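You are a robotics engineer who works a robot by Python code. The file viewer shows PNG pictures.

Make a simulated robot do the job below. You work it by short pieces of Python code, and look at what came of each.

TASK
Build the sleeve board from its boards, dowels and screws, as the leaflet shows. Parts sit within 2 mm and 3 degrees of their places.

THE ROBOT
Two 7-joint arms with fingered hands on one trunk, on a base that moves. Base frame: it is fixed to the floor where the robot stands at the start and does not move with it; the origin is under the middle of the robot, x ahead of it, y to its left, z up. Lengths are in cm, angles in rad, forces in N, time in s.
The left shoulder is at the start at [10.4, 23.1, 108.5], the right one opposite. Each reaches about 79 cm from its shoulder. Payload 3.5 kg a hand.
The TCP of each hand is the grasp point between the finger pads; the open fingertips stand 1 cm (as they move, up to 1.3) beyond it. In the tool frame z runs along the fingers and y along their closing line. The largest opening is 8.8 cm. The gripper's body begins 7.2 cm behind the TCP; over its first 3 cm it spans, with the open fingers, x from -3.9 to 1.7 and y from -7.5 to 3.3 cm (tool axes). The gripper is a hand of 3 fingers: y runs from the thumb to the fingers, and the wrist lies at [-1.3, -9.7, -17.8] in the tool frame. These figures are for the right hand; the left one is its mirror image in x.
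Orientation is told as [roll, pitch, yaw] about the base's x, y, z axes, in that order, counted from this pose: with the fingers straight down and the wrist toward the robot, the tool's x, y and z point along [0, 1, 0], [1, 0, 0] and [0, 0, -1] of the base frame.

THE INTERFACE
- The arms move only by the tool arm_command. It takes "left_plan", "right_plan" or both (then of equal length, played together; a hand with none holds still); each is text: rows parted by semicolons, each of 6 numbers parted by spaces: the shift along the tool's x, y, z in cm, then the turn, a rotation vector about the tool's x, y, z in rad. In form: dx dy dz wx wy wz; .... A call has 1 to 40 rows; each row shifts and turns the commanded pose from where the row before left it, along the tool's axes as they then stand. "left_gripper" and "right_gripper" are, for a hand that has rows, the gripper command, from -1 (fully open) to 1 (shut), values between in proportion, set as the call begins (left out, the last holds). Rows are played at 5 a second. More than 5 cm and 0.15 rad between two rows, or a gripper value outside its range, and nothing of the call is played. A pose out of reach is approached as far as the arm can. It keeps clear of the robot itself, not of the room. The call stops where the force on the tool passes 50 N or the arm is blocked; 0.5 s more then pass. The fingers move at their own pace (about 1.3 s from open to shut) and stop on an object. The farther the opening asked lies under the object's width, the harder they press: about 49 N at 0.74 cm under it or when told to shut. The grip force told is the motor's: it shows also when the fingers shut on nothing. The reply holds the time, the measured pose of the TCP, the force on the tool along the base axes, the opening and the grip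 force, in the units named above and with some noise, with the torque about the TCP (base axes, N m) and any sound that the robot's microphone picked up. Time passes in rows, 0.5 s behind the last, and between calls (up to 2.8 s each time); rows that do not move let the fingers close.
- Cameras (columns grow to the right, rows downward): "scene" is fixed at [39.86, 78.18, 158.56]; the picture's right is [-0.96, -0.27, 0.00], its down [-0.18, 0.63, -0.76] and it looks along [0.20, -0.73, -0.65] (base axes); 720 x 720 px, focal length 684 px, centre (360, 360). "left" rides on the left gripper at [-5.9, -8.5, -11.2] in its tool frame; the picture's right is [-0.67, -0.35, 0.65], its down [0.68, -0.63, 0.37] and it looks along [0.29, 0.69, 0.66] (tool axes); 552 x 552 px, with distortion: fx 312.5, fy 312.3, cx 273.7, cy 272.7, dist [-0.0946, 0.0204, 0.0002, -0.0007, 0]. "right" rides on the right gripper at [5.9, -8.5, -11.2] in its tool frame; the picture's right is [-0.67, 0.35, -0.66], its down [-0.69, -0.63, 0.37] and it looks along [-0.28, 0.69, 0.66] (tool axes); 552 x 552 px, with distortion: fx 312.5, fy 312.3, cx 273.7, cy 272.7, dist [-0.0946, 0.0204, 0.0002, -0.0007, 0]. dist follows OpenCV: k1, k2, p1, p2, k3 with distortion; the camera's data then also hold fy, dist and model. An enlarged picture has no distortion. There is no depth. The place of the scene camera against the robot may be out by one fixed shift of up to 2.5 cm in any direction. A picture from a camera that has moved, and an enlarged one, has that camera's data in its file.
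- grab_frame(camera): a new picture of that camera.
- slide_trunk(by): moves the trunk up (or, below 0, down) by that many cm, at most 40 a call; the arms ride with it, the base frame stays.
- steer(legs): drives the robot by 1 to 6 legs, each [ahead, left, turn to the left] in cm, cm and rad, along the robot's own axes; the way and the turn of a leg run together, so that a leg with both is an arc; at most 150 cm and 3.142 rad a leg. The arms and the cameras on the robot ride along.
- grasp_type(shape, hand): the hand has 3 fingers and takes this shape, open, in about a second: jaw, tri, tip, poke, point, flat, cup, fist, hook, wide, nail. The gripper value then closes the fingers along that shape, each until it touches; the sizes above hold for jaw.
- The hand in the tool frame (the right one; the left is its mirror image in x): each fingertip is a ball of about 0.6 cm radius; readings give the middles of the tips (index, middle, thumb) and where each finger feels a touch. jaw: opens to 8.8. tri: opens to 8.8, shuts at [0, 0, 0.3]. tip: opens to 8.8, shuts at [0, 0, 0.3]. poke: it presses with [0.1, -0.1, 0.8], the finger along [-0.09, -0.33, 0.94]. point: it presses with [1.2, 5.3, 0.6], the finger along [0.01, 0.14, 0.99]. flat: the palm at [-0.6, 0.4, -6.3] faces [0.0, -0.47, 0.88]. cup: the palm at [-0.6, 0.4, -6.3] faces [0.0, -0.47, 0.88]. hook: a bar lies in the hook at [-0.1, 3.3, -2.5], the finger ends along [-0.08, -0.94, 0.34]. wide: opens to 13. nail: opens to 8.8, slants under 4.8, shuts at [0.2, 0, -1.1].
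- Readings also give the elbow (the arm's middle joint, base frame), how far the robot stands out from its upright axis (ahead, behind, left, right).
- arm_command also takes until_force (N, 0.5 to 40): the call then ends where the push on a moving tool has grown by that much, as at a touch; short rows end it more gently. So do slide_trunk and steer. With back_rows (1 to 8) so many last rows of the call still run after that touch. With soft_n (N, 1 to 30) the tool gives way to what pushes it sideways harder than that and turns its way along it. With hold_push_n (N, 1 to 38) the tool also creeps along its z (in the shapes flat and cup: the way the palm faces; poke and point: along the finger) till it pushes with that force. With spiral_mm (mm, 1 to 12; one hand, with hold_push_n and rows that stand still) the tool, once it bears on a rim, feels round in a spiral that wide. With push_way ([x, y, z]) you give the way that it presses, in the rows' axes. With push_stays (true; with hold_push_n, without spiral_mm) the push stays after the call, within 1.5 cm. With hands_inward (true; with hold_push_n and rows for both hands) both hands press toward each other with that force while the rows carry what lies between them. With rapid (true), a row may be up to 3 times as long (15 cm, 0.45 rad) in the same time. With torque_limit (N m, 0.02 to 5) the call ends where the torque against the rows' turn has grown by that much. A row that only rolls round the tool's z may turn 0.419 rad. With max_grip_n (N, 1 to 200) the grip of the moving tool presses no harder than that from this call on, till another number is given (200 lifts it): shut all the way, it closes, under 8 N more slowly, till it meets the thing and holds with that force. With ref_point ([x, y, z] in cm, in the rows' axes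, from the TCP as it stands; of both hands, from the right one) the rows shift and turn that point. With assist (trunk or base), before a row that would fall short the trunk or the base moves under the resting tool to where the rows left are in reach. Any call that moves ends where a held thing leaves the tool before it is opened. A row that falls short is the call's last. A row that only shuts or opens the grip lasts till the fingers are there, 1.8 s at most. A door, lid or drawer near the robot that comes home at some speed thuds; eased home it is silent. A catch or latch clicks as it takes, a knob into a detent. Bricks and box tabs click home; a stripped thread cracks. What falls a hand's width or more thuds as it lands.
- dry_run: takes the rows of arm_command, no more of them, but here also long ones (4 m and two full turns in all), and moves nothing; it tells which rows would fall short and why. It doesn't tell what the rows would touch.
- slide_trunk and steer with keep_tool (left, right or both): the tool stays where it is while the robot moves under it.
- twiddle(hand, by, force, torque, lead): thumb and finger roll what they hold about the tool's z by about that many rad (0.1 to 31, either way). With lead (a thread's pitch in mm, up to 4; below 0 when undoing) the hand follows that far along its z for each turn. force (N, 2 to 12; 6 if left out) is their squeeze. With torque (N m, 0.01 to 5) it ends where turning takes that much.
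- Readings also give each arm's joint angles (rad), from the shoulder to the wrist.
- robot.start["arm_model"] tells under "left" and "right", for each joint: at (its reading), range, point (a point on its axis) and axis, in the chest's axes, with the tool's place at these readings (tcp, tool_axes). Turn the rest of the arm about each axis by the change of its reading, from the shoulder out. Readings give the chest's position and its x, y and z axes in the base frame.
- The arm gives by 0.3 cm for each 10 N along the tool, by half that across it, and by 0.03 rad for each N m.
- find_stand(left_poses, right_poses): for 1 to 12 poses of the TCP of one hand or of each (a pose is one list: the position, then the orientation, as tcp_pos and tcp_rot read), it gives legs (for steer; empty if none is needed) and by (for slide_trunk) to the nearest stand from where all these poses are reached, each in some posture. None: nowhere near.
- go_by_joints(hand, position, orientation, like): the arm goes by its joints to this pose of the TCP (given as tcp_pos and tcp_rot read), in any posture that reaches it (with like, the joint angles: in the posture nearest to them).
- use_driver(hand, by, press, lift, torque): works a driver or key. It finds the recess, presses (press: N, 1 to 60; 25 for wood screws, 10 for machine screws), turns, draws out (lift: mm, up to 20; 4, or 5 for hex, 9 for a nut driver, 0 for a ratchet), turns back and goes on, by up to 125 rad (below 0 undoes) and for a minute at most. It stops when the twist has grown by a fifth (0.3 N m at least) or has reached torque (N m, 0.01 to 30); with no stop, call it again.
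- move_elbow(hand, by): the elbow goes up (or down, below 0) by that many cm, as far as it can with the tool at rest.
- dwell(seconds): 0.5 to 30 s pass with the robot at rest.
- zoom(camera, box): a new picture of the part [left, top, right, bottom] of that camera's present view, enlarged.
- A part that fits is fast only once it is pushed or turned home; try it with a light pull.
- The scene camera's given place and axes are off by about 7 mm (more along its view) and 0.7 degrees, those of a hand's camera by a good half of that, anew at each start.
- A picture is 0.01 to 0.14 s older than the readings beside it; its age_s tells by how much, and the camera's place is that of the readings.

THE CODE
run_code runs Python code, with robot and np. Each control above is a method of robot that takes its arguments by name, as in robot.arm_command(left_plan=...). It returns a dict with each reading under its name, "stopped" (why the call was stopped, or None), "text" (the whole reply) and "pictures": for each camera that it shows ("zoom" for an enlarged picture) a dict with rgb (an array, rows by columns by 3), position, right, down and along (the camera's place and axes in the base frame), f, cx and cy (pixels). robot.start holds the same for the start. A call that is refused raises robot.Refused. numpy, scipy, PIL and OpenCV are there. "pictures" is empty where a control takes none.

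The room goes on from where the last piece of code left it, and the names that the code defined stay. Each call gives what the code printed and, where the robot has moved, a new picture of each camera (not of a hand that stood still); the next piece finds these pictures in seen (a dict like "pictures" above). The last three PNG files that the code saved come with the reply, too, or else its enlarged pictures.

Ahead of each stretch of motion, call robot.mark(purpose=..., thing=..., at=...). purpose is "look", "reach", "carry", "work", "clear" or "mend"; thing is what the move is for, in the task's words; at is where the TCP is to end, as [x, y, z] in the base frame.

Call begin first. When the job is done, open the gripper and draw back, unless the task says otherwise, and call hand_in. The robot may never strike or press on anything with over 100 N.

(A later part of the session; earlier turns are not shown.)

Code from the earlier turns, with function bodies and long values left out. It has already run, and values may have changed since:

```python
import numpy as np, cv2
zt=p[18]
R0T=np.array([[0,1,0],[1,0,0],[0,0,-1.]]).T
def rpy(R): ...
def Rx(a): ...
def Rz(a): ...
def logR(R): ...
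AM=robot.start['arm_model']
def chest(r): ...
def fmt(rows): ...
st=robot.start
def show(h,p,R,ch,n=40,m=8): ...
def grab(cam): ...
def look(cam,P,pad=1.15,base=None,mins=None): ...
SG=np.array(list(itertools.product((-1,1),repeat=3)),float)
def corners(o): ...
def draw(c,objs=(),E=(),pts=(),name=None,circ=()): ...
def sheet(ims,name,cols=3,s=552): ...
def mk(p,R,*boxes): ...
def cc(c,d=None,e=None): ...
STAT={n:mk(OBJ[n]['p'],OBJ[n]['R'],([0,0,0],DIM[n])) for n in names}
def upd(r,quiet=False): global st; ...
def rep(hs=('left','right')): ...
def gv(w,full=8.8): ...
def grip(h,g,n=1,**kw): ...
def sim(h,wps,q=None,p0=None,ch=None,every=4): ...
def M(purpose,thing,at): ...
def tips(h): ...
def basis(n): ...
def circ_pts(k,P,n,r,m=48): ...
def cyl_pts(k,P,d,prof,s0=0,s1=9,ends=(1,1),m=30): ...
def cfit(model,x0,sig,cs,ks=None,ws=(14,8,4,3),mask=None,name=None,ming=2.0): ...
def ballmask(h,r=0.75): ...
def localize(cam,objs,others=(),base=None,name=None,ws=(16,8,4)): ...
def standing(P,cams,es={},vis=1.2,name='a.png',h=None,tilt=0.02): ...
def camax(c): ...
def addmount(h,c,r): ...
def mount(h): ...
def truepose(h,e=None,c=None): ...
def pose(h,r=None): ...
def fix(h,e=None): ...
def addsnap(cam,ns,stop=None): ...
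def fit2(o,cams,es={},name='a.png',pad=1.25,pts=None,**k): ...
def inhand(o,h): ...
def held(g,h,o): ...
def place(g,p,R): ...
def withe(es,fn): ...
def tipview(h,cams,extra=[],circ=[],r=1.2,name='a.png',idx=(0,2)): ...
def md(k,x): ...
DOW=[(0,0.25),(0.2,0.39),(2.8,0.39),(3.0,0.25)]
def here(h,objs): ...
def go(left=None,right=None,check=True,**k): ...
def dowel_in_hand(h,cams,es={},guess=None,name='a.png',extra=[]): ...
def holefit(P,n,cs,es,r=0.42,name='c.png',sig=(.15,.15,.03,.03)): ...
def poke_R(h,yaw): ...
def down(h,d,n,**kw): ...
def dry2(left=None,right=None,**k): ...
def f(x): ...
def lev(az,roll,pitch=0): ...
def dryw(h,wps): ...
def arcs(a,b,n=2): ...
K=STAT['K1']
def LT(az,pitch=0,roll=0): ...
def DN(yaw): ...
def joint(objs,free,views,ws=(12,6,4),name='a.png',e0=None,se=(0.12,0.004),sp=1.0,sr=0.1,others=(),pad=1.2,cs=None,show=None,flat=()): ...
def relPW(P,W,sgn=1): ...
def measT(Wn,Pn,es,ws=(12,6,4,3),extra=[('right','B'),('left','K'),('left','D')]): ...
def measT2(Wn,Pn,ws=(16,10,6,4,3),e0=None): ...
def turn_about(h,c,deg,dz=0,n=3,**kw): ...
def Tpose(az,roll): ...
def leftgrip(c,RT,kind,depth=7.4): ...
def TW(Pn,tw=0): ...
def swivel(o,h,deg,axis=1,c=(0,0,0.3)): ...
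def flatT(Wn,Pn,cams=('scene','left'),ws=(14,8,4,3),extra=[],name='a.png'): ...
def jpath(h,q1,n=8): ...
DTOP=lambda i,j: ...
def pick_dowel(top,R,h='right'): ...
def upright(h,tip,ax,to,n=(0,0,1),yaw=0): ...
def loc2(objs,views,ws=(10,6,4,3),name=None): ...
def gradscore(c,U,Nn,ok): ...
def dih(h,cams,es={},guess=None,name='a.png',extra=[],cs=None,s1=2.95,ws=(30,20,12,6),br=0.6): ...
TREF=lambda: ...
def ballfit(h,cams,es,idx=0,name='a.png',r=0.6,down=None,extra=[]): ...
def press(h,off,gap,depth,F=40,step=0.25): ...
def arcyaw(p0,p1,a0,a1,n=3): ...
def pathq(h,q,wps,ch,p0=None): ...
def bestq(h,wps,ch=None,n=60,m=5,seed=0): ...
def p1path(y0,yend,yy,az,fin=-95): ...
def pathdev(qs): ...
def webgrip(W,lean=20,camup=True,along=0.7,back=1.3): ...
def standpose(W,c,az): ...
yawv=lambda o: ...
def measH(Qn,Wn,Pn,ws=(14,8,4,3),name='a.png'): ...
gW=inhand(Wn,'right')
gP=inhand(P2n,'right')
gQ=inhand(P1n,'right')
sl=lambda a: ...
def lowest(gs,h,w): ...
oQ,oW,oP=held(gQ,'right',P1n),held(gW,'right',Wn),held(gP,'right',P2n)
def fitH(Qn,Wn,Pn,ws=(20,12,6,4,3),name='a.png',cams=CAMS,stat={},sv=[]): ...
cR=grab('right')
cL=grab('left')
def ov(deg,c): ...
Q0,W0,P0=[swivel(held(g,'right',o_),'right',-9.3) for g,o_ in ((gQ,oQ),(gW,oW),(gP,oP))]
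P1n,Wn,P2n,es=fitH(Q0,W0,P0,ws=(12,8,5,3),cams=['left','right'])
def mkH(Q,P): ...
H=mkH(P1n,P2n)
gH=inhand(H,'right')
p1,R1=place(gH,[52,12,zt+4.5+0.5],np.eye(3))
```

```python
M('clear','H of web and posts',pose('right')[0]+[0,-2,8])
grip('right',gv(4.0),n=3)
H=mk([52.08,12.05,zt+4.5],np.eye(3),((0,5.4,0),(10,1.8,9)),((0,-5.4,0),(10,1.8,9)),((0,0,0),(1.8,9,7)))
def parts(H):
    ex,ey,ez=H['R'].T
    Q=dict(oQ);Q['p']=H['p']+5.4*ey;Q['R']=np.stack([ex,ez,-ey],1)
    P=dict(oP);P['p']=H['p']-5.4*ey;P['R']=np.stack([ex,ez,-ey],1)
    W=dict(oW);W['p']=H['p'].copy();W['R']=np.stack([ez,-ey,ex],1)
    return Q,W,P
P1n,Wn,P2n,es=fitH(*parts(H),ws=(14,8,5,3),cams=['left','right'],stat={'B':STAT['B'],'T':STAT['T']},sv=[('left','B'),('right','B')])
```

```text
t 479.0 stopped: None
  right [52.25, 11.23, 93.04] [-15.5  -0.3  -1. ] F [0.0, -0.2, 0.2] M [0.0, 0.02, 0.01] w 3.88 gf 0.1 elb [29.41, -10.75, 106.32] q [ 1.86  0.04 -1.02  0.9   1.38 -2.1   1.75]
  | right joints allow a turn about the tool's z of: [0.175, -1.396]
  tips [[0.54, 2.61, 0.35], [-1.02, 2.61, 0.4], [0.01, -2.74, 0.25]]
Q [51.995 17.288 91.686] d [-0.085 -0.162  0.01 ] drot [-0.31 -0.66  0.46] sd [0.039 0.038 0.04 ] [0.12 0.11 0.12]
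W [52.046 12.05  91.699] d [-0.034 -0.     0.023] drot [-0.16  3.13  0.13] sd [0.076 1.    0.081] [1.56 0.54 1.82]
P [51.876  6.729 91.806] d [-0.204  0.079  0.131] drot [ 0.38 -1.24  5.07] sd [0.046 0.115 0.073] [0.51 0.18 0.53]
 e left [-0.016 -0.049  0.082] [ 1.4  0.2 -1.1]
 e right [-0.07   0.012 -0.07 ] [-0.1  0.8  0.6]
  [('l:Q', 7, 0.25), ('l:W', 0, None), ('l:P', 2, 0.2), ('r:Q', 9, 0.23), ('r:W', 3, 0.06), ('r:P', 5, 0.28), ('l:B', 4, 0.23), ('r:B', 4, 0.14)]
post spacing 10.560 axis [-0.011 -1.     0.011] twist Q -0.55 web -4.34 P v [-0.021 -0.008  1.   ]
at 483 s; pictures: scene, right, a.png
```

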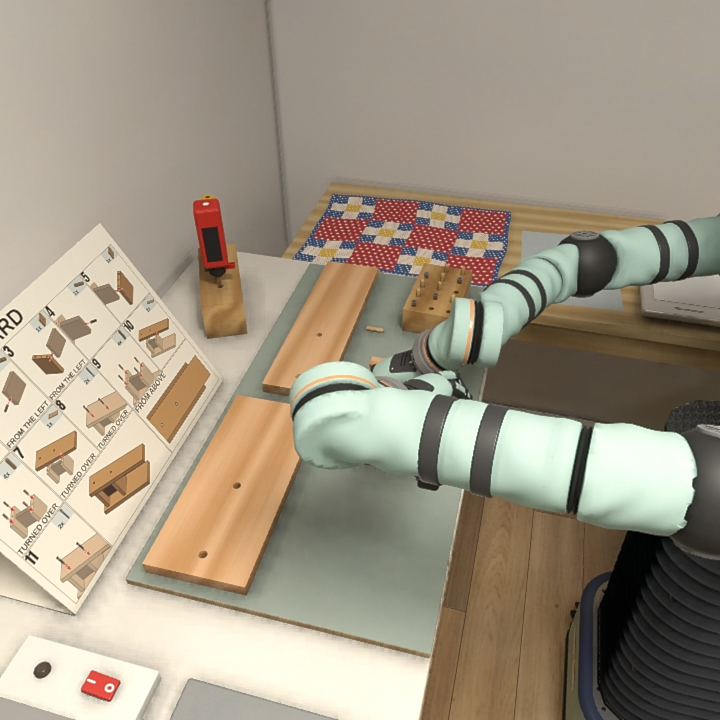

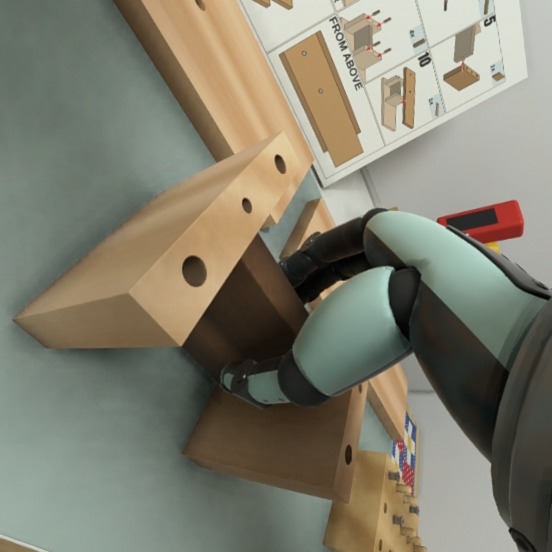

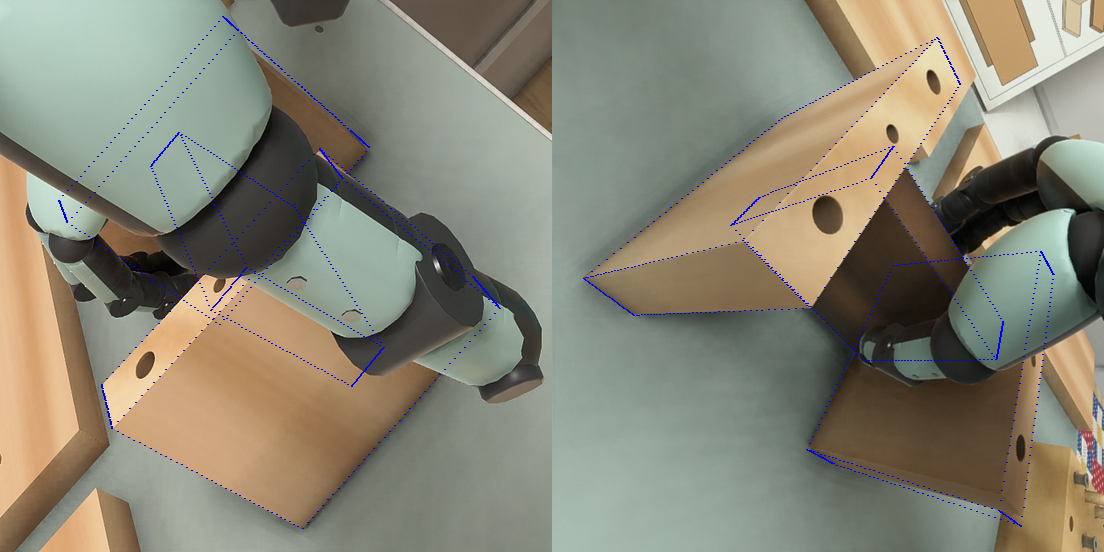

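```python
ch0=chest(st);print(ch0, st['text'][-600:])
def chat(x,y,yaw=0):
    c,C=ch0;b=np.array([-9.2,0.4,0]);return (np.array([x,y,0])+Rz(yaw)@(c-b),Rz(yaw)@C)
print(np.array(AM['right']['range']).T)
def HS(az,up=1):
    """level hand, tool x vertical (camera up if up=1), fingers toward az"""
    z=Rz(az)@np.array([1.,0,0]);x=np.array([0,0,up*1.]);return np.stack([x,np.cross(z,x),z],1)
for bx_,by_ in ((2,16),(2,8)):
  ch=chat(bx_,by_)
  for yaw in (-90,90):
    for up,az in ((1,20),(1,50),(-1,-30),(-1,0)):
        if yaw==90 and up==1 or yaw==-90 and up==-1: continue
        print(bx_,by_,'yaw',yaw,'up',up,'az',az)
        bestq('right',[([61.5,-11.4,87.8],DN(yaw)),([61.5,-11.4,100],DN(yaw)),([55.3,6.6,100],HS(az,up))],ch,n=30,m=3)
```

```text
(array([ -3.95,   0.23, 106.22]), array([[ 0.967,  0.   ,  0.254],
       [-0.001,  1.   ,  0.002],
       [-0.254, -0.002,  0.967]])) ght_ft_torque: [0.0, 0.02, 0.01]
right_grip_width: 3.88
right_gripper_force: 0.1
right_shape: jaw
right_fingertips: [[0.54, 2.61, 0.35], [-1.02, 2.61, 0.4], [0.01, -2.74, 0.25]]
right_joint angles: [1.859, 0.037, -1.019, 0.901, 1.377, -2.103, 1.749]
right_elbow: [29.41, -10.75, 106.32]
right joints allow a turn about the tool's z of: [0.175, -1.396]
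trunk travel left (down, up): [-14.5, 30.9]
robot x, y, heading: [-9.2, 0.42, -0.003]
stands out: [66.6, 23.4, 49.4, 31.1]
chest position: [-3.95, 0.23, 106.22]
chest axes: [[0.9673, -0.0005, -0.2536], [0.0, 1.0, -0.0018], [0.2536, 0.0018, 0.9673]]
[[-1.152 -0.401 -2.566  0.035 -2.862 -2.862 -3.002]
 [ 2.967  2.566  2.566  2.513  2.862  2.862  3.002]]
2 16 yaw -90 up 1 az 20
  marg 0.03 [ 1.3  -0.25  0.67  1.46 -0.42 -2.4   1.87] -> [ 0.54 -0.07 -0.51  2.27 -0.57 -1.52  2.57] elbmin 77 sing 1.52
  marg 0.03 [ 1.43 -0.36  0.93  1.46 -0.78 -2.12  1.66] -> [ 0.54 -0.07 -0.51  2.27 -0.57 -1.52  2.57] elbmin 77 sing 1.52
  marg 0.03 [ 1.21 -0.11  0.44  1.45  0.08 -2.76  2.22] -> [ 0.61  0.07 -0.57  2.27 -0.46 -1.7   2.73] elbmin 78 sing 1.70
2 16 yaw -90 up 1 az 50
  marg 0.03 [ 1.43 -0.36  0.93  1.46 -0.78 -2.12  1.66] -> [ 0.43 -0.13 -0.11  2.4   0.28 -1.17  1.79] elbmin 76 sing 1.17
  marg 0.03 [ 1.3  -0.25  0.67  1.46 -0.42 -2.4   1.87] -> [ 0.43 -0.13 -0.11  2.4   0.29 -1.17  1.79] elbmin 76 sing 1.17
  marg 0.03 [ 1.57  0.92 -1.18  1.47  2.36 -2.83 -2.68] -> [ 0.94  0.99 -0.85  2.43  0.14 -1.49 -2.93] elbmin 94 sing 1.49
2 16 yaw 90 up -1 az -30
  marg 0.12 [ 1.11  0.69 -0.01  1.2   2.3  -2.49 -0.21] -> [ 0.83  0.38 -0.64  2.36  0.06 -1.71 -0.26] elbmin 83 sing 1.71
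  marg 0.10 [ 1.18  0.96 -0.47  1.2   2.4  -2.   -0.51] -> [ 1.14  0.7  -0.95  2.38  0.31 -1.97  0.3 ] elbmin 92 sing 1.64
  marg 0.06 [ 1.12  0.56  0.19  1.2   2.37 -2.83  0.03] -> [ 0.71  0.2  -0.54  2.36 -0.04 -1.56 -0.53] elbmin 79 sing 1.56
2 16 yaw 90 up -1 az 0
  marg 0.11 [ 1.11  0.69 -0.01  1.2   2.3  -2.49 -0.21] -> [ 0.55 -0.27  0.09  2.41  0.95 -1.53 -1.6 ] elbmin 78 sing 1.53
  marg 0.10 [ 1.18  0.96 -0.47  1.2   2.4  -2.   -0.51] -> [ 0.63  0.56 -0.29  2.41  0.63 -1.04 -0.87] elbmin 82 sing 1.04
  marg 0.03 [ 2.19  1.02 -2.53  1.21 -0.26  1.27  0.92] -> [ 2.26  1.15 -2.29  2.44 -0.19 -1.32  1.23] elbmin 121 sing 0.04
2 8 yaw -90 up 1 az 20
  marg 0.10 [ 2.28  0.6  -2.31  1.37 -1.72  1.72 -1.19] -> [ 2.67  0.1  -2.32  2.07 -2.76  1.99  0.64] elbmin 123 sing 1.55
  marg 0.03 [ 1.7   0.74 -1.3   1.37  2.47 -2.83 -2.54] -> [ 2.26  0.39 -2.    2.08  1.89 -2.79 -0.98] elbmin 111 sing 2.66
  marg 0.03 [ 2.19  0.67 -2.13  1.37 -1.94  1.87 -1.23] -> [ 2.63  0.14 -2.3   2.07 -2.83  2.06  0.58] elbmin 121 sing 1.79
2 8 yaw -90 up 1 az 50
  marg 0.03 [ 1.7   0.74 -1.3   1.37  2.47 -2.83 -2.54] -> [ 1.16  0.74 -1.04  2.31  0.19 -1.75 -2.83] elbmin 93 sing 1.75
  marg 0.03 [ 1.33 -0.35  0.59  1.36 -0.32 -2.56  2.16] -> [ 0.67  0.24 -0.56  2.29 -0.05 -1.37  2.59] elbmin 79 sing 1.37
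  marg 0.03 [ 1.3  -0.3   0.49  1.36 -0.11 -2.72  2.3 ] -> [ 0.67  0.24 -0.56  2.29 -0.05 -1.37  2.59] elbmin 79 sing 1.37
2 8 yaw 90 up -1 az -30
  marg 0.26 [ 1.14  0.57 -0.08  1.3   2.17 -2.37 -0.14] -> [ 1.12  0.34 -0.92  2.18  0.15 -1.98  0.12] elbmin 88 sing 1.98
  marg 0.26 [ 1.16  0.72 -0.29  1.3   2.21 -2.12 -0.27] -> [ 1.26  0.44 -1.04  2.18  0.3  -2.1   0.35] elbmin 92 sing 1.98
  marg 0.25 [ 1.24  0.88 -0.57  1.3   2.3  -1.85 -0.42] -> [ 1.44  0.53 -1.2   2.19  0.5  -2.22  0.63] elbmin 98 sing 1.64
2 8 yaw 90 up -1 az 0
  marg 0.20 [ 1.14  0.57 -0.08  1.3   2.17 -2.37 -0.14] -> [ 0.62  0.02 -0.33  2.31  0.52 -1.23 -1.18] elbmin 78 sing 1.23
  marg 0.19 [ 1.16  0.72 -0.29  1.3   2.21 -2.12 -0.27] -> [ 0.73  0.28 -0.46  2.32  0.43 -1.17 -0.85] elbmin 80 sing 1.17
  marg 0.18 [ 1.24  0.88 -0.57  1.3   2.3  -1.85 -0.42] -> [ 0.9   0.57 -0.66  2.33  0.32 -1.15 -0.44] elbmin 86 sing 1.15
at 483 s; pictures: none, as the robot has not moved
```

```python
p,R=pose('right')
M('clear','H of web and posts',[54,5,102])
go(right=[(p+[0,-0.6,6.0],R,2.5),([54,5,102],Rz(15)@Rx(-8)@R0T)])
M('reach','dropped dowel',[61.7,-11.4,90])
r=upd(robot.steer(legs=[[11.2,7.6,0]],keep_tool='right'))
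print(st['text'][-400:])
```

```text
rows 7
t 485.5 stopped: None
  right [53.82, 5.01, 101.8] [-7.8 -0.1 15. ] F [0.0, 0.6, -1.5] M [0.06, 0.04, 0.01] w 3.88 gf 0.0 elb [32.13, -20.1, 107.87] q [ 1.81  0.35 -0.8   1.23  1.49 -2.06  1.44]
  | right joints allow a turn about the tool's z of: [1.047, -1.396]
t 489.3 stopped: None
  left [54.96, 35.05, 105.91] [  -8.   -17.8 -106. ] F [-0.7, -0.3, -0.2] M [0.01, 0.0, 0.04] w 7.97 gf 0.1 elb [33.37, 49.22, 120.73] q [ 2.24  1.24 -2.12  1.09 -0.82  2.19  0.72]
  right [54.12, 4.91, 102.0] [-7.8 -0.2 14.8] F [-0.9, 0.3, -0.5] M [-0.01, 0.02, 0.0] w 3.88 gf 0.1 elb [42.44, -23.72, 110.02] q [ 1.77  0.72 -0.89  1.92  1.92 -2.29  1.95]
5], [-1.02, 2.61, 0.4], [0.01, -2.74, 0.25]]
right_joint angles: [1.768, 0.723, -0.892, 1.925, 1.916, -2.293, 1.948]
right_elbow: [42.44, -23.72, 110.02]
trunk travel left (down, up): [-14.5, 30.9]
robot x, y, heading: [2.5, 7.56, 0.0]
stands out: [66.2, 25.7, 49.3, 37.3]
chest position: [7.58, 7.67, 106.13]
chest axes: [[0.9674, -0.0018, -0.2534], [0.0016, 1.0, -0.0009], [0.2534, 0.0005, 0.9674]]
at 490 s; pictures: scene, right, left
```

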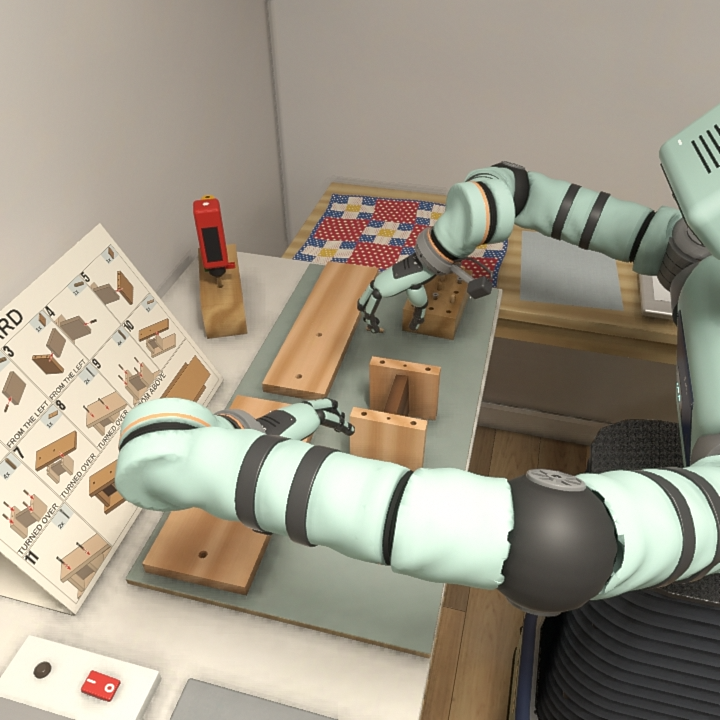

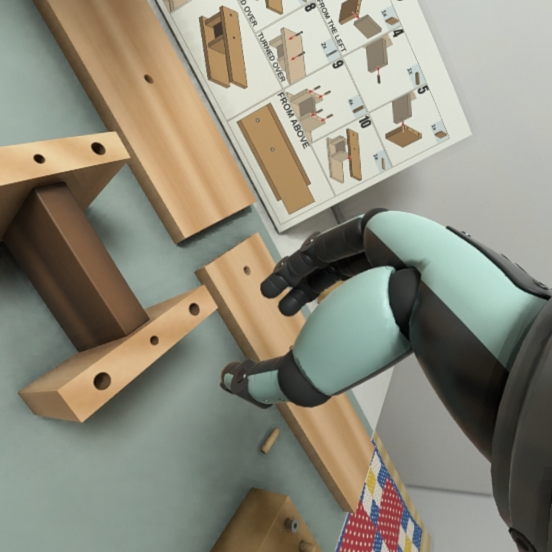

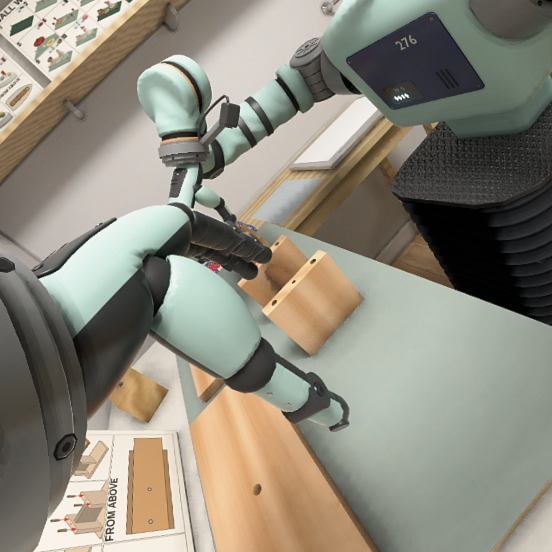

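```python
H['p']=np.array([52.0,11.9,zt+4.5])
P1n,Wn,P2n,es=fitH(*parts(H),ws=(14,8,5,3),stat={'B':STAT['B'],'T':STAT['T']},sv=[('left','B'),('right','B'),('right','T')])
H=mkH(P1n,P2n);print(H['p'],np.degrees(logR(H['R'])))
def lying(c0,ang,cams,es,name='b.png',h=None):
    c0=np.array(c0,float);cs=[look(c,[c0+s*1.8 for s in SG]) for c in cams];ks=[cc(c,None,es.get(c['cam'])) for c in cs]
    def md(k,x):
        d=np.array([np.cos(x[2]),np.sin(x[2]),0]);return cyl_pts(k,np.array([x[0],x[1],zt+0.395])-1.5*d,d,DOW,0.05,2.95,(1,1),m=40)
    bm=ballmask(h) if h else None
    x,info,ims=cfit(md,[c0[0],c0[1],np.radians(ang)],[.3,.3,.2],cs,ks,ws=(30,20,12,6,4),name=name,mask=(lambda i,k,X:bm(k,X)) if h else None);print('lying',x[:2],np.degrees(x[2]),info);return x
ld=lying([61.15,-11.37,zt+0.4],0,['right'],es)
```

```text
Q [51.948 17.319 91.693] d [-0.052  0.019  0.017] drot [ 0.07 -0.63  0.46] sd [0.007 0.023 0.022] [0.15 0.08 0.12]
W [51.987 11.883 91.717] d [-0.013 -0.017  0.041] drot [0.09 3.71 0.4 ] sd [0.008 0.023 0.024] [0.21 0.11 0.11]
P [52.022  6.472 91.673] d [ 0.022 -0.028 -0.003] drot [0.05 0.63 0.46] sd [0.007 0.025 0.024] [0.12 0.07 0.1 ]
 e left [-0.048  0.046 -0.003] [-1.1  0.7 -1.7]
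 e right [-0.115  0.084  0.029] [-0.  -0.5  0.7]
  [('s:Q', 7, 0.37), ('s:W', 5, 0.28), ('s:P', 9, 0.23), ('l:Q', 7, 0.22), ('l:W', 2, 0.14), ('l:P', 4, 0.16), ('r:Q', 4, 0.15), ('r:W', 7, 0.38), ('r:P', 9, 0.17), ('l:B', 4, 0.16), ('r:B', 3, 0.12), ('r:T', 6, 0.22)]
post spacing 10.848 axis [ 0.007 -1.    -0.002] twist Q 1.26 web -3.08 P v [ 0.011 -0.001  1.   ]
[51.985 11.896 91.683] [0.105 0.002 0.393]
lying [ 60.894 -11.348] -1.4913730270595982 [(78, 108)]
at 498 s; pictures: a.png, b.png
```

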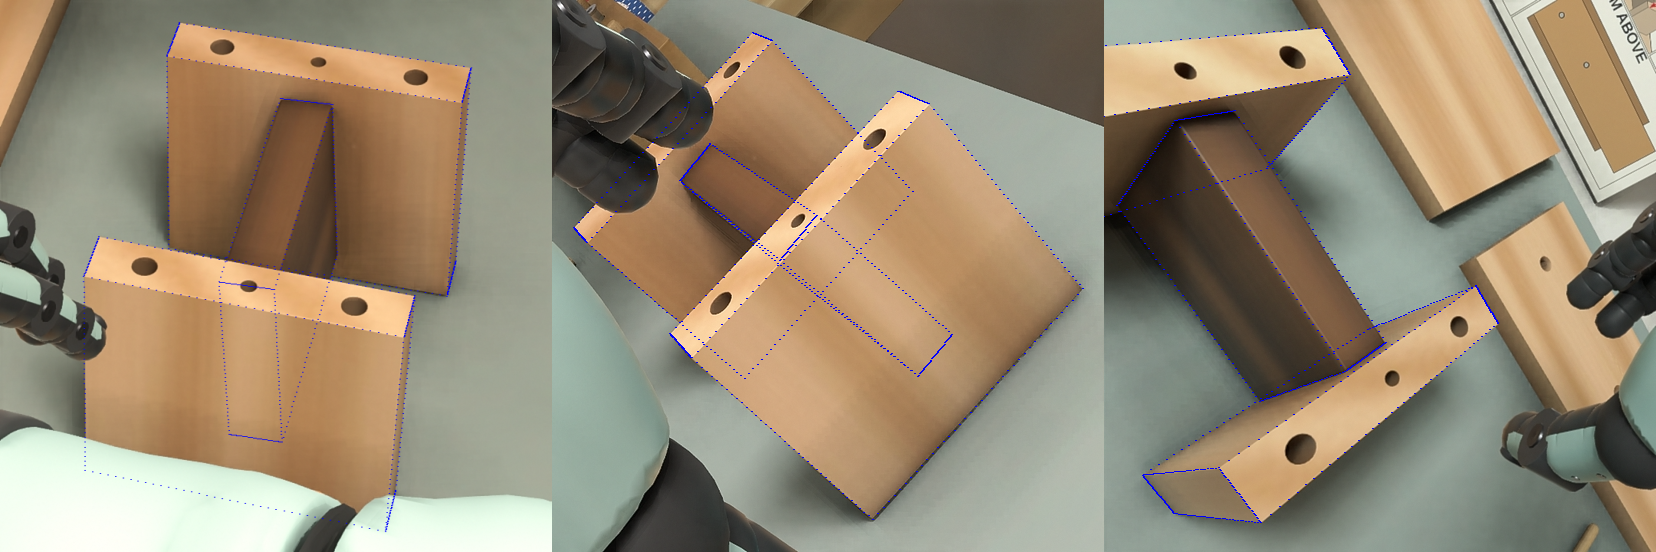

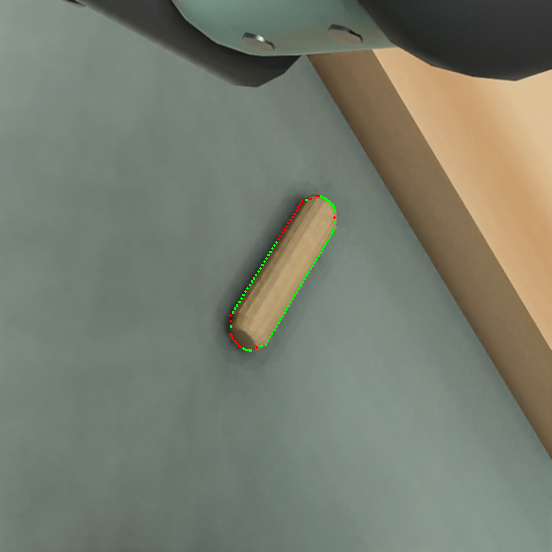

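```python
ch=chest(st);ch0=ch
HOLE=lambda H,i,j:H['p']+H['R']@np.array([3.3*i,5.4*j,4.5])
q=np.array(st['left_joint angles'])
for yaw in (-110,-90,-70,-50):
    w=[([50,26,103],poke_R('left',yaw))]+[(HOLE(H,i,j)+[0,0,3],poke_R('left',yaw)) for i,j in ((1,-1),(-1,-1),(1,1),(-1,1))]
    Q,err,mg,elb,sing=pathq('left',q,w,ch);print(yaw,err,round(mg,2),round(elb),round(sing,2),Q[-1].round(2))
q=np.array(st['right_joint angles'])
for az in (-60,-45,-30,-15):
    w=[([61.5,-11.4,94],DN(88.5)),([61.5,-11.4,87],DN(88.5)),([61.5,-11.4,97],DN(88.5)),([55.3,6.6,101],HS(az,-1))]
    Q,err,mg,elb,sing=pathq('right',q,w,ch);print(az,err,round(mg,2),round(elb),round(sing,2),Q[-1].round(2),'|',dryw('right',w))
sim('right',w,every=3)
```

```text
-110 0.00019573777894000822 0.47 120 1.1 [ 2.26  1.17 -2.04  1.69 -0.38  1.3   1.18]
-90 0.00013144641593910682 0.43 121 0.62 [ 2.34  1.32 -2.1   1.92 -0.27  0.86  1.53]
-70 0.0001637811865843008 0.33 121 0.16 [ 2.47  1.42 -2.2   2.14 -0.32  0.41  2.  ]
-50 0.00019887538219620743 0.03 121 0.02 [ 2.78  1.32 -2.54  2.32  0.24 -0.07  1.97]
-60 0.00017040061321175679 0.03 94 2.05 [ 2.27  0.28 -1.84  1.79  2.01 -2.83  2.  ] | every row is in reach
-45 0.00011186722256580108 0.23 93 2.05 [ 1.41  0.31 -1.1   2.01  0.64 -2.63  0.77] | every row is in reach
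-30 0.00010725280996059814 0.26 90 2.05 [ 1.22  0.39 -0.98  2.19  0.28 -2.09  0.26] | every row is in reach
-15 0.00012487232900401662 0.19 85 1.57 [ 0.95  0.36 -0.73  2.3   0.17 -1.57 -0.28] | every row is in reach
0 [ 54.6   3.3 101.4] q [ 1.65  0.74 -0.77  1.95  1.85 -2.24  1.73] elb [ 42. -25. 107.] wr [ 45.   1. 119.] err 0.000
3 [56.7 -1.3 99.1] q [ 1.36  0.75 -0.47  1.9   1.82 -2.09  1.06] elb [ 40. -28. 100.] wr [ 50.  -7. 117.] err 0.000
6 [58.9 -5.9 96.8] q [ 1.23  0.74 -0.29  1.71  1.99 -2.06  0.48] elb [ 39. -29.  97.] wr [ 55. -14. 115.] err 0.000
9 [ 61.  -10.4  94.5] q [ 1.24  0.73 -0.23  1.4   2.26 -2.22  0.02] elb [ 39. -29.  97.] wr [ 61. -20. 112.] err 0.000
12 [ 61.5 -11.4  89.3] q [ 1.16  0.67 -0.19  1.33  2.21 -2.23 -0.14] elb [ 38. -28.  94.] wr [ 63. -21. 107.] err 0.000
15 [ 61.  -10.   97.3] q [ 1.27  0.73 -0.21  1.46  2.25 -2.24 -0.01] elb [ 39. -29.  98.] wr [ 60. -19. 115.] err 0.000
18 [59.6 -5.8 98.2] q [ 1.15  0.63 -0.15  1.87  1.85 -2.12 -0.01] elb [ 38. -28.  93.] wr [ 52. -14. 115.] err 0.000
21 [58.2 -1.7 99.2] q [ 1.06  0.48 -0.21  2.15  1.39 -2.05 -0.08] elb [ 37. -24.  89.] wr [ 44.  -9. 112.] err 0.000
24 [ 56.7   2.5 100.1] q [ 0.98  0.37 -0.42  2.31  0.8  -1.84 -0.24] elb [ 35. -21.  86.] wr [ 39.  -3. 108.] err 0.000
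27 [ 55.3   6.6 101. ] q [ 0.95  0.36 -0.73  2.3   0.16 -1.57 -0.28] elb [ 34. -21.  85.] wr [ 36.   2. 102.] err 0.000
at 501 s; pictures: scene
```

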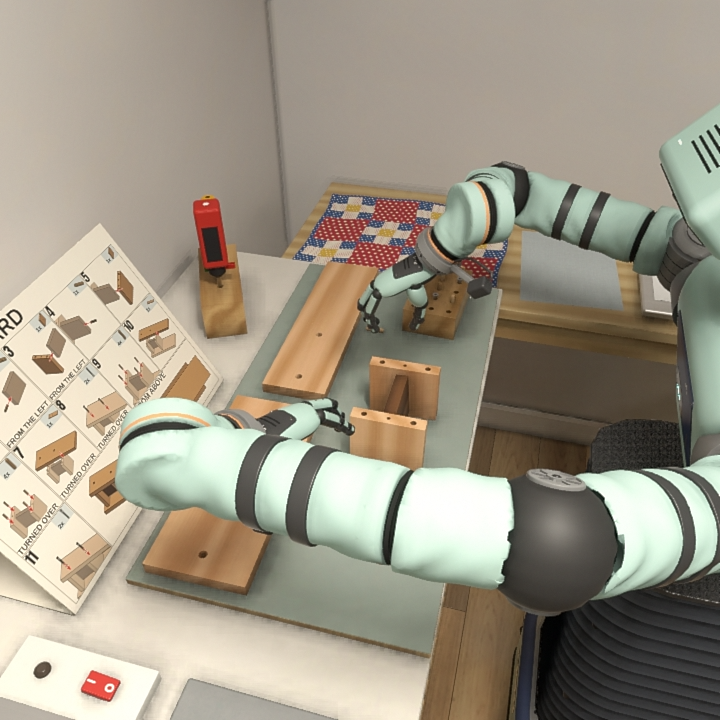

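```python
dd=np.array([np.cos(ld[2]),np.sin(ld[2]),0]);pin=np.array([ld[0],ld[1],zt+0.4])+0.6*dd;Rn=DN(90+np.degrees(ld[2]))
M('reach','dropped dowel',pin)
r=upd(robot.grasp_type(shape='nail',hand='right'));print(st['right_fingertips'])
go(right=[(pin+[0,0,7],Rn),(pin+[0,0,3.3],Rn,2)],rg=gv(1.8,8.8),max_grip_n=30,still=1)
print(st['right_fingertips'],tips('right'))
```

```text
t 503.0 stopped: None
  left [54.96, 35.05, 105.89] [  -8.   -17.8 -106. ] F [0.0, 0.2, 0.0] M [0.01, -0.01, -0.01] w 7.97 gf 0.1 elb [33.37, 49.22, 120.73] q [ 2.24  1.24 -2.12  1.09 -0.82  2.19  0.72]
  right [54.12, 4.92, 102.0] [-7.8 -0.2 14.8] F [-0.1, 0.0, -0.1] M [0.0, 0.03, -0.01] w 7.74 gf 0.1 elb [42.44, -23.72, 110.02] q [ 1.77  0.72 -0.89  1.92  1.92 -2.29  1.95]
[[0.07, 4.98, 0.13], [-0.8, -0.24, -3.66], [0.02, -4.91, 0.14]]
rows 16
t 507.6 stopped: None
  right [61.57, -11.42, 90.64] [-0.1 -0.1 88.6] F [0.4, 0.5, -0.1] M [-0.02, 0.02, 0.02] w 1.79 gf 0.2 elb [38.1, -28.9, 94.89] q [ 1.18  0.69 -0.21  1.35  2.25 -2.24 -0.1 ]
  | right joints allow a turn about the tool's z of: [2.443, -0.698]
[[0.18, 1.4, -1.03], [-0.71, -0.27, -3.98], [0.17, -1.64, -1.25]] [[ 61.423 -10.018  91.672]
 [ 62.265 -11.715  94.621]
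 [ 61.357 -13.058  91.886]]
at 508 s; pictures: scene, right
```

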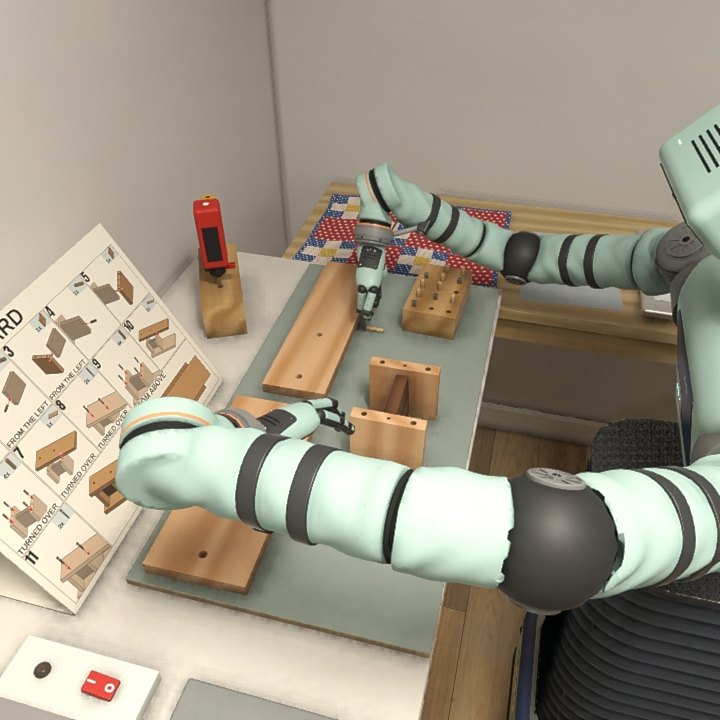

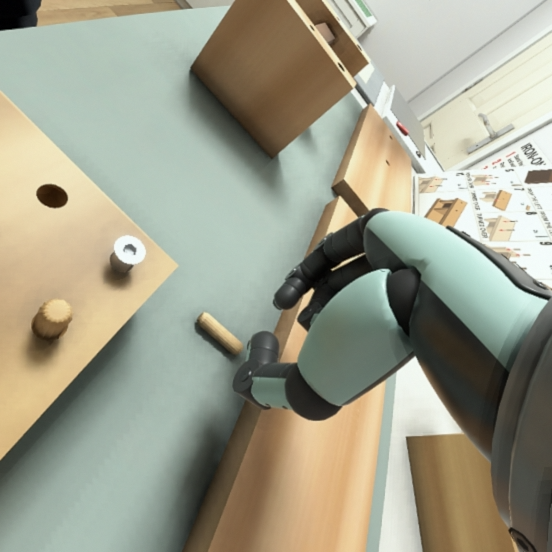

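```python
es=loc2({'K':K,'T':STAT['T'],'P':P2n},[('right','K'),('right','T'),('right','P')]);fix('right',es['right'])
ld=lying([ld[0],ld[1],zt+0.4],np.degrees(ld[2]),['right','scene'],es,h='right')
print(tips('right'))
tipview('right',['right','scene'],r=1.5)
```

```text
e right [0.083 0.035 0.117] [-2.3 -0.8 -0.3]
  [('r:K', 2, 1.37), ('r:T', 4, 0.36), ('r:P', 5, 0.14)]
est right [ 61.574 -11.533  90.714] [-0.08 -0.02 88.54] read [61.57, -11.42, 90.64]
lying [ 60.92  -11.421] -1.434310087049696 [(93, 108), (35, 108)]
[[ 61.428 -10.129  91.744]
 [ 62.271 -11.822  94.694]
 [ 61.361 -13.169  91.963]]
at 517 s; pictures: b.png, a.png
```

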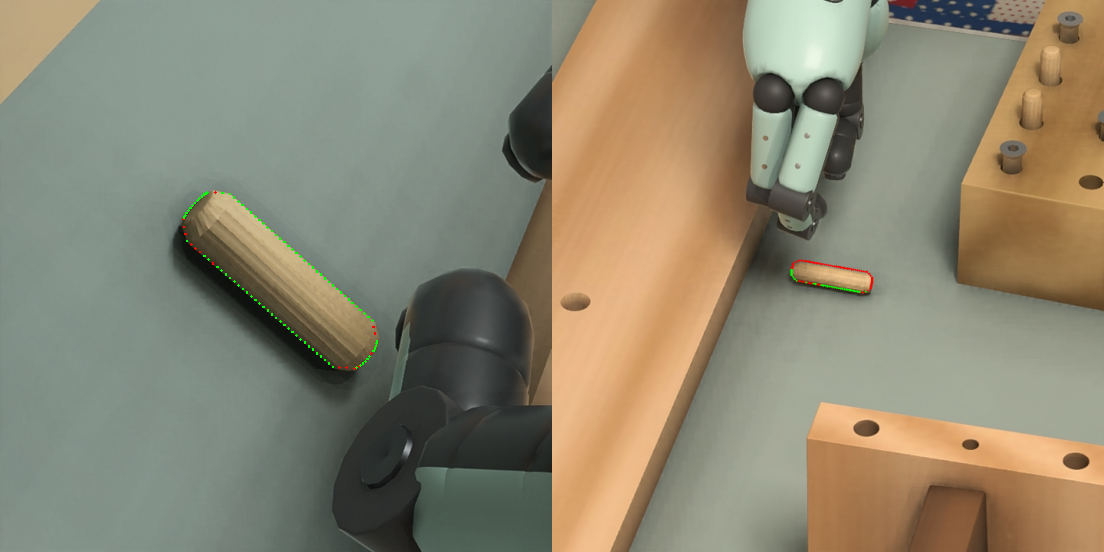

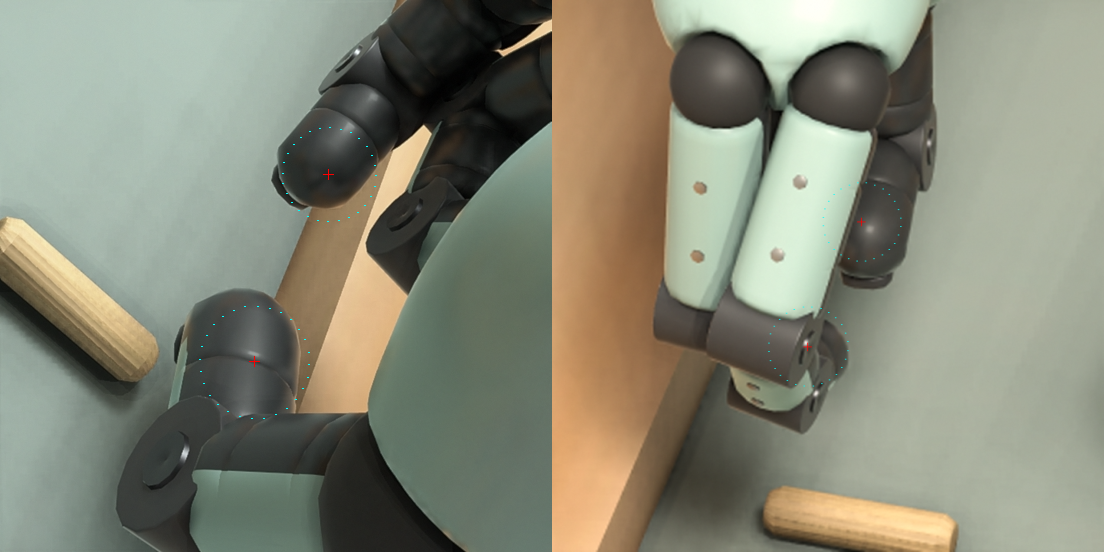

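```python
p,R=pose('right');mid=tips('right')[[0,2]].mean(0);d_=np.array([61.62-mid[0],-11.43-mid[1],0])
go(right=[(p+d_+[0,0,-1.5],R,1.5),(p+d_+[0,0,-3.4],R,1.0)],smooth=0,until_force=3,check=False)
down('right',1.2,6,until_force=3)
r=upd(robot.arm_command(right_plan=fmt([np.zeros(6)]*5),right_gripper=1.0,max_grip_n=5,hold_push_n=3));print(st['right_fingertips'])
M('carry','dropped dowel',HOLE(H,1,-1)+[0,0,2])
down('right',-4.0,5);rep(('right',))
```

```text
rows 3
t 520.2 stopped: stopped in row 3 (right hand): the arm was blocked (forearm on something outside); the commanded pose is now the measured one
  right [61.71, -11.07, 88.79] [-0.1 -0.1 88.6] F [-0.5, 0.1, 0.6] M [0.03, -0.02, -0.01] w 1.79 gf 0.1 elb [37.72, -28.25, 94.01] q [ 1.16  0.66 -0.2   1.34  2.19 -2.22 -0.15]
  | right joints allow a turn about the tool's z of: [2.443, -0.698]
  | the right forearm leant on something, up to 24 N
  | stops so far: 1
  | stopped in row 3 (right hand): the arm was blocked (forearm on something outside); the commanded pose is now the measured one
[61.76, -11.13, 88.82] [-1.9, 2.2, -8.5] [[0.25, 0.71, 0.44], [-1.01, 0.76, 0.33], [-0.08, -1.04, 0.27]] [0.18, 1.4, -1.03] stopped in row 4 (right hand): the arm was blocked (forearm on something outside); the commanded pose is now the measured one []
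t 522.6 stopped: stopped in row 1 (right hand): the arm was blocked (forearm on something outside); the commanded pose is now the measured one
  left [55.03, 35.16, 105.93] [  -8.2  -17.8 -106.1] F [0.0, -0.4, 0.3] M [0.01, -0.01, 0.01] w 7.97 gf 0.1 elb [33.42, 49.1, 120.44] q [ 2.24  1.24 -2.12  1.08 -0.82  2.19  0.72]
  right [61.68, -11.07, 88.73] [-0.2  0.  88.4] F [0.6, -0.9, -0.7] M [0.02, 0.0, 0.01] w 0.92 gf 0.2 elb [37.88, -28.21, 93.89] q [ 1.15  0.66 -0.2   1.34  2.19 -2.22 -0.15]
  | right joints allow a turn about the tool's z of: [2.443, -0.698]
  | the right forearm leant on something, up to 28 N
  | stops so far: 3
  | stopped in row 1 (right hand): the arm was blocked (forearm on something outside); the commanded pose is now the measured one
[[0.34, 0.87, -0.94], [-0.71, -0.27, -3.98], [0.28, -1.19, -1.18]]
[61.77, -11.21, 92.73] [-0.1, -0.1, 0.0] [[0.25, 0.71, 0.44], [-1.01, 0.76, 0.33], [-0.08, -1.04, 0.27]] [0.31, 0.17, -1.11] None []
t 524.3 stopped: None
  right [61.77, -11.21, 92.73] [ 0.  -0.1 88.6] F [-0.1, -0.1, 0.0] M [-0.03, 0.02, -0.01] w 0.0 gf 5.0 elb [38.36, -29.0, 96.82] q [ 1.24  0.72 -0.24  1.33  2.29 -2.24 -0.08]
  | right joints allow a turn about the tool's z of: [2.618, -0.524]
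  | the right forearm leant on something, up to 6 N
  | stops so far: 3
at 525 s; pictures: scene, right
```

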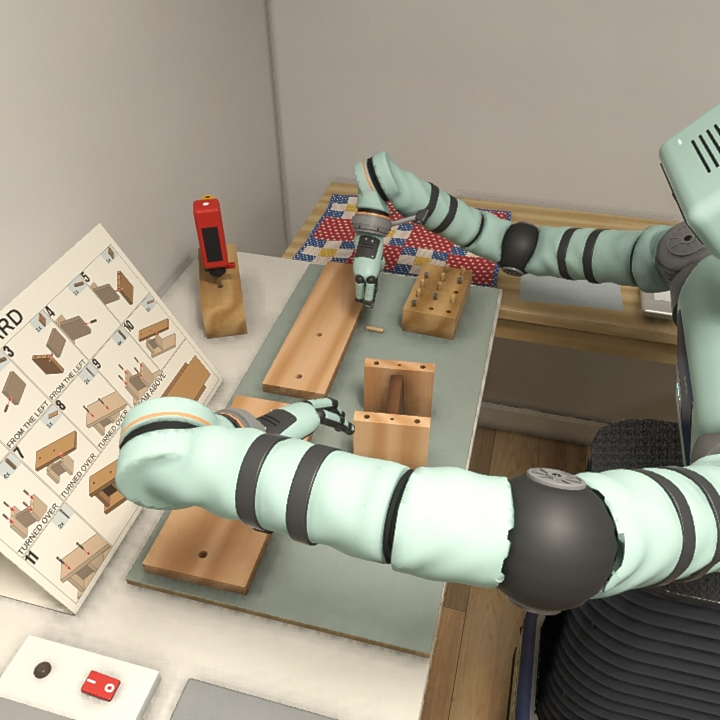

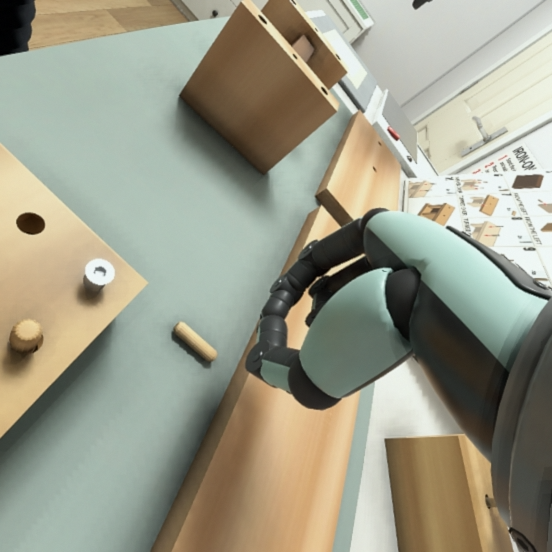

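```python
def mkHfull(p,R): return mk(p,R,((0,5.4,0),(10,1.8,9)),((0,-5.4,0),(10,1.8,9)),((0,0,0),(1.8,9,7)))
c=look('scene',corners(H),1.6)
sheet([draw(c,[mkHfull([52.0+dx,11.9,zt+4.5],Rz(a))]) for a,dx in ((0,0),(-5,0.2),(-9,0.2))],'a.png')
q=np.array(st['right_joint angles']);ch=chest(st)
show('right',np.array([61.6,-11.4,86.7]),Rn,ch,n=80,m=12)
```

```text
right [ 61.6 -11.4  86.7] n 47 wrist [ 62.617 -21.11  104.498]
    [ 1.12  0.33  0.23  1.32  2.18 -2.83  0.14] elbow [ 38. -21.  90.] marg 0.03
    [ 1.11  0.38  0.16  1.32  2.14 -2.69  0.05] elbow [ 38. -22.  90.] marg 0.17
    [ 1.2   0.85 -0.52  1.33  2.24 -1.85 -0.38] elbow [ 37. -32.  97.] marg 0.62
    [ 1.79  1.11 -1.67  1.35  2.79 -1.18 -0.94] elbow [ 38. -33. 112.] marg 0.07
    [ 2.19  0.95 -2.41  1.33 -2.83 -1.03 -1.43] elbow [ 39. -28. 119.] marg 0.03
    [ 2.21  0.93 -2.45  1.33 -2.78 -1.03 -1.46] elbow [ 39. -27. 119.] marg 0.08
    [ 2.21  0.92 -2.47  1.33 -2.76 -1.04 -1.47] elbow [ 39. -27. 120.] marg 0.09
    [1.12 0.34 0.22 1.32 2.82 2.81 0.77] elbow [ 38. -21.  90.] marg 0.04
    [1.12 0.34 0.22 1.32 2.83 2.81 0.78] elbow [ 38. -21.  90.] marg 0.03
    [ 1.13  0.71 -0.3   1.33 -2.37  2.07  1.47] elbow [ 37. -30.  94.] marg 0.49
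    [ 1.17  0.8  -0.43  1.33 -2.18  1.93  1.55] elbow [ 37. -31.  96.] marg 0.68
    [ 1.31  0.98 -0.8   1.34 -1.76  1.62  1.66] elbow [ 37. -34. 101.] marg 1.1
    [ 1.83 -0.19  1.73  1.35  0.97  2.83 -0.32] elbow [ 41.  -3. 103.] marg 0.03
    [ 1.62  1.11 -1.38  1.35 -1.24  1.29  1.63] elbow [ 37. -34. 108.] marg 1.17
    [ 2.07  1.03 -2.17  1.34 -0.52  1.05  1.33] elbow [ 38. -30. 117.] marg 0.4
    [ 2.24  0.89 -2.54  1.33 -0.1   1.04  1.06] elbow [ 39. -26. 120.] marg 0.03
at 527 s; pictures: a.png
```

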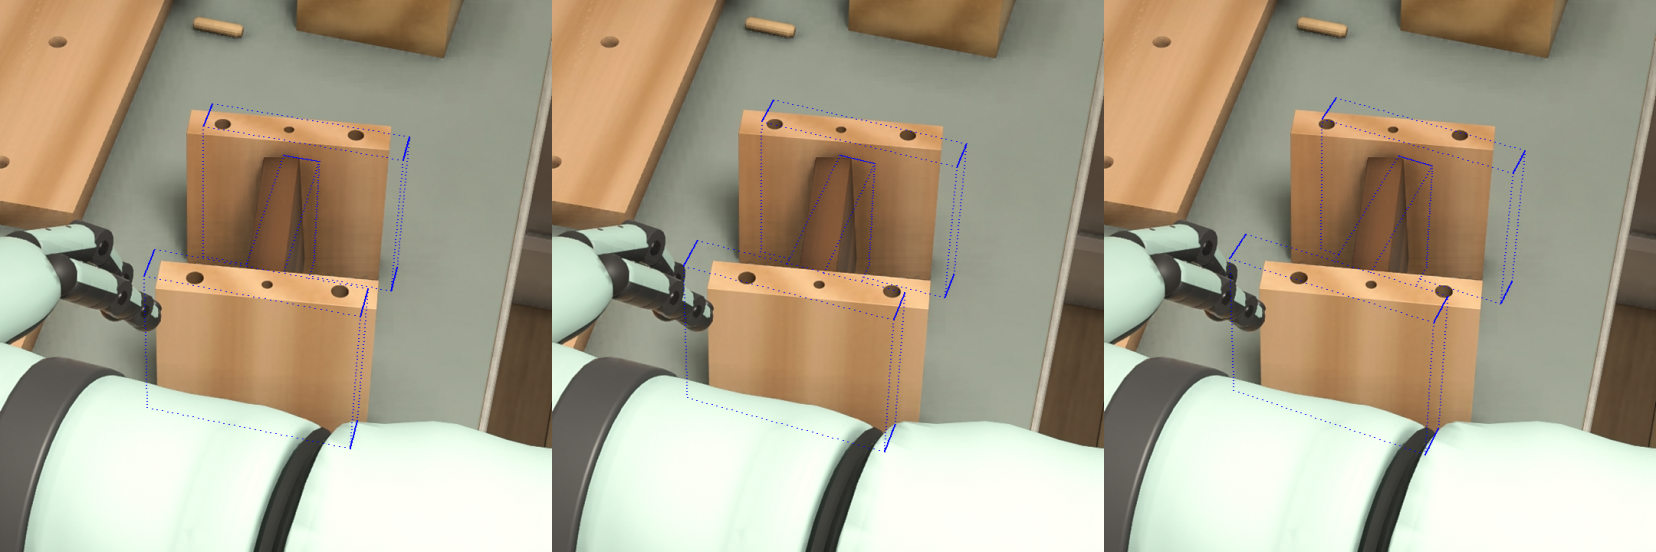

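```python
M('mend','dropped dowel',pose('right')[0])
grip('right',gv(1.8,8.8),n=1,max_grip_n=30)
r=upd(robot.move_elbow(hand='right',by=7))
H=mkHfull([52.05,11.9,zt+4.5],Rz(7.3))
P1n,Wn,P2n,es=fitH(*parts(H),ws=(20,12,8,5,3),stat={'B':STAT['B'],'T':STAT['T']},sv=[('left','B'),('right','B'),('right','T')])
H=mkH(P1n,P2n);print(H['p'],np.degrees(logR(H['R'])))
```

```text
t 528.4 stopped: None
  right [61.77, -11.19, 92.71] [ 0.  -0.1 88.6] F [-0.1, -0.1, 0.0] M [0.01, 0.0, -0.02] w 1.77 gf 0.1 elb [38.36, -29.0, 96.82] q [ 1.24  0.72 -0.24  1.33  2.29 -2.24 -0.08]
  | right joints allow a turn about the tool's z of: [2.618, -0.524]
  | stops so far: 3
  tips [[0.15, 1.53, -1.0], [-0.67, -0.29, -4.02], [0.26, -1.53, -1.14]]
t 529.7 stopped: None
  left [55.07, 35.14, 105.9] [  -8.2  -17.8 -106.1] F [0.1, 0.5, 0.1] M [-0.01, 0.03, -0.03] w 7.97 gf 0.1 elb [33.42, 49.1, 120.44] q [ 2.24  1.24 -2.12  1.09 -0.82  2.19  0.72]
  right [61.7, -11.24, 92.7] [ 0.  -0.1 88.6] F [-0.2, 0.3, -0.1] M [0.01, -0.01, 0.01] w 1.77 gf 0.0 elb [37.64, -34.03, 103.84] q [ 1.4   1.   -0.75  1.35  2.44 -1.76 -0.38]
  | stops so far: 3
Q [51.456 17.271 91.661] d [ 0.092  0.015 -0.015] drot [-0.08 -0.01  0.08] sd [0.007 0.021 0.017] [0.17 0.09 0.14]
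W [52.151 11.943 91.69 ] d [0.101 0.043 0.015] drot [-0.94  4.16 -0.17] sd [0.012 0.043 0.026] [0.45 0.18 0.15]
P [52.844  6.542 91.665] d [ 0.108 -0.001 -0.011] drot [ 0.04 -0.01  0.05] sd [0.007 0.017 0.015] [0.12 0.07 0.14]
 e left [-0.041 -0.022  0.019] [-0.3  0.1 -1.5]
 e right [ 0.096  0.041 -0.004] [-0.8  1.  -0.5]
  [('s:Q', 6, 0.43), ('s:W', 5, 0.26), ('s:P', 7, 0.17), ('l:Q', 9, 0.15), ('l:W', 4, 0.42), ('l:P', 5, 0.33), ('r:Q', 4, 0.15), ('r:W', 2, 0.13), ('r:P', 5, 0.11), ('l:B', 4, 0.23), ('r:B', 8, 0.11), ('r:T', 4, 0.18)]
post spacing 10.818 axis [ 0.128 -0.992  0.   ] twist Q -0.02 web -4.26 P v [-0.    -0.001  1.   ]
[52.15  11.907 91.663] [-0.022 -0.005  7.372]
at 535 s; pictures: scene, right, a.png
```

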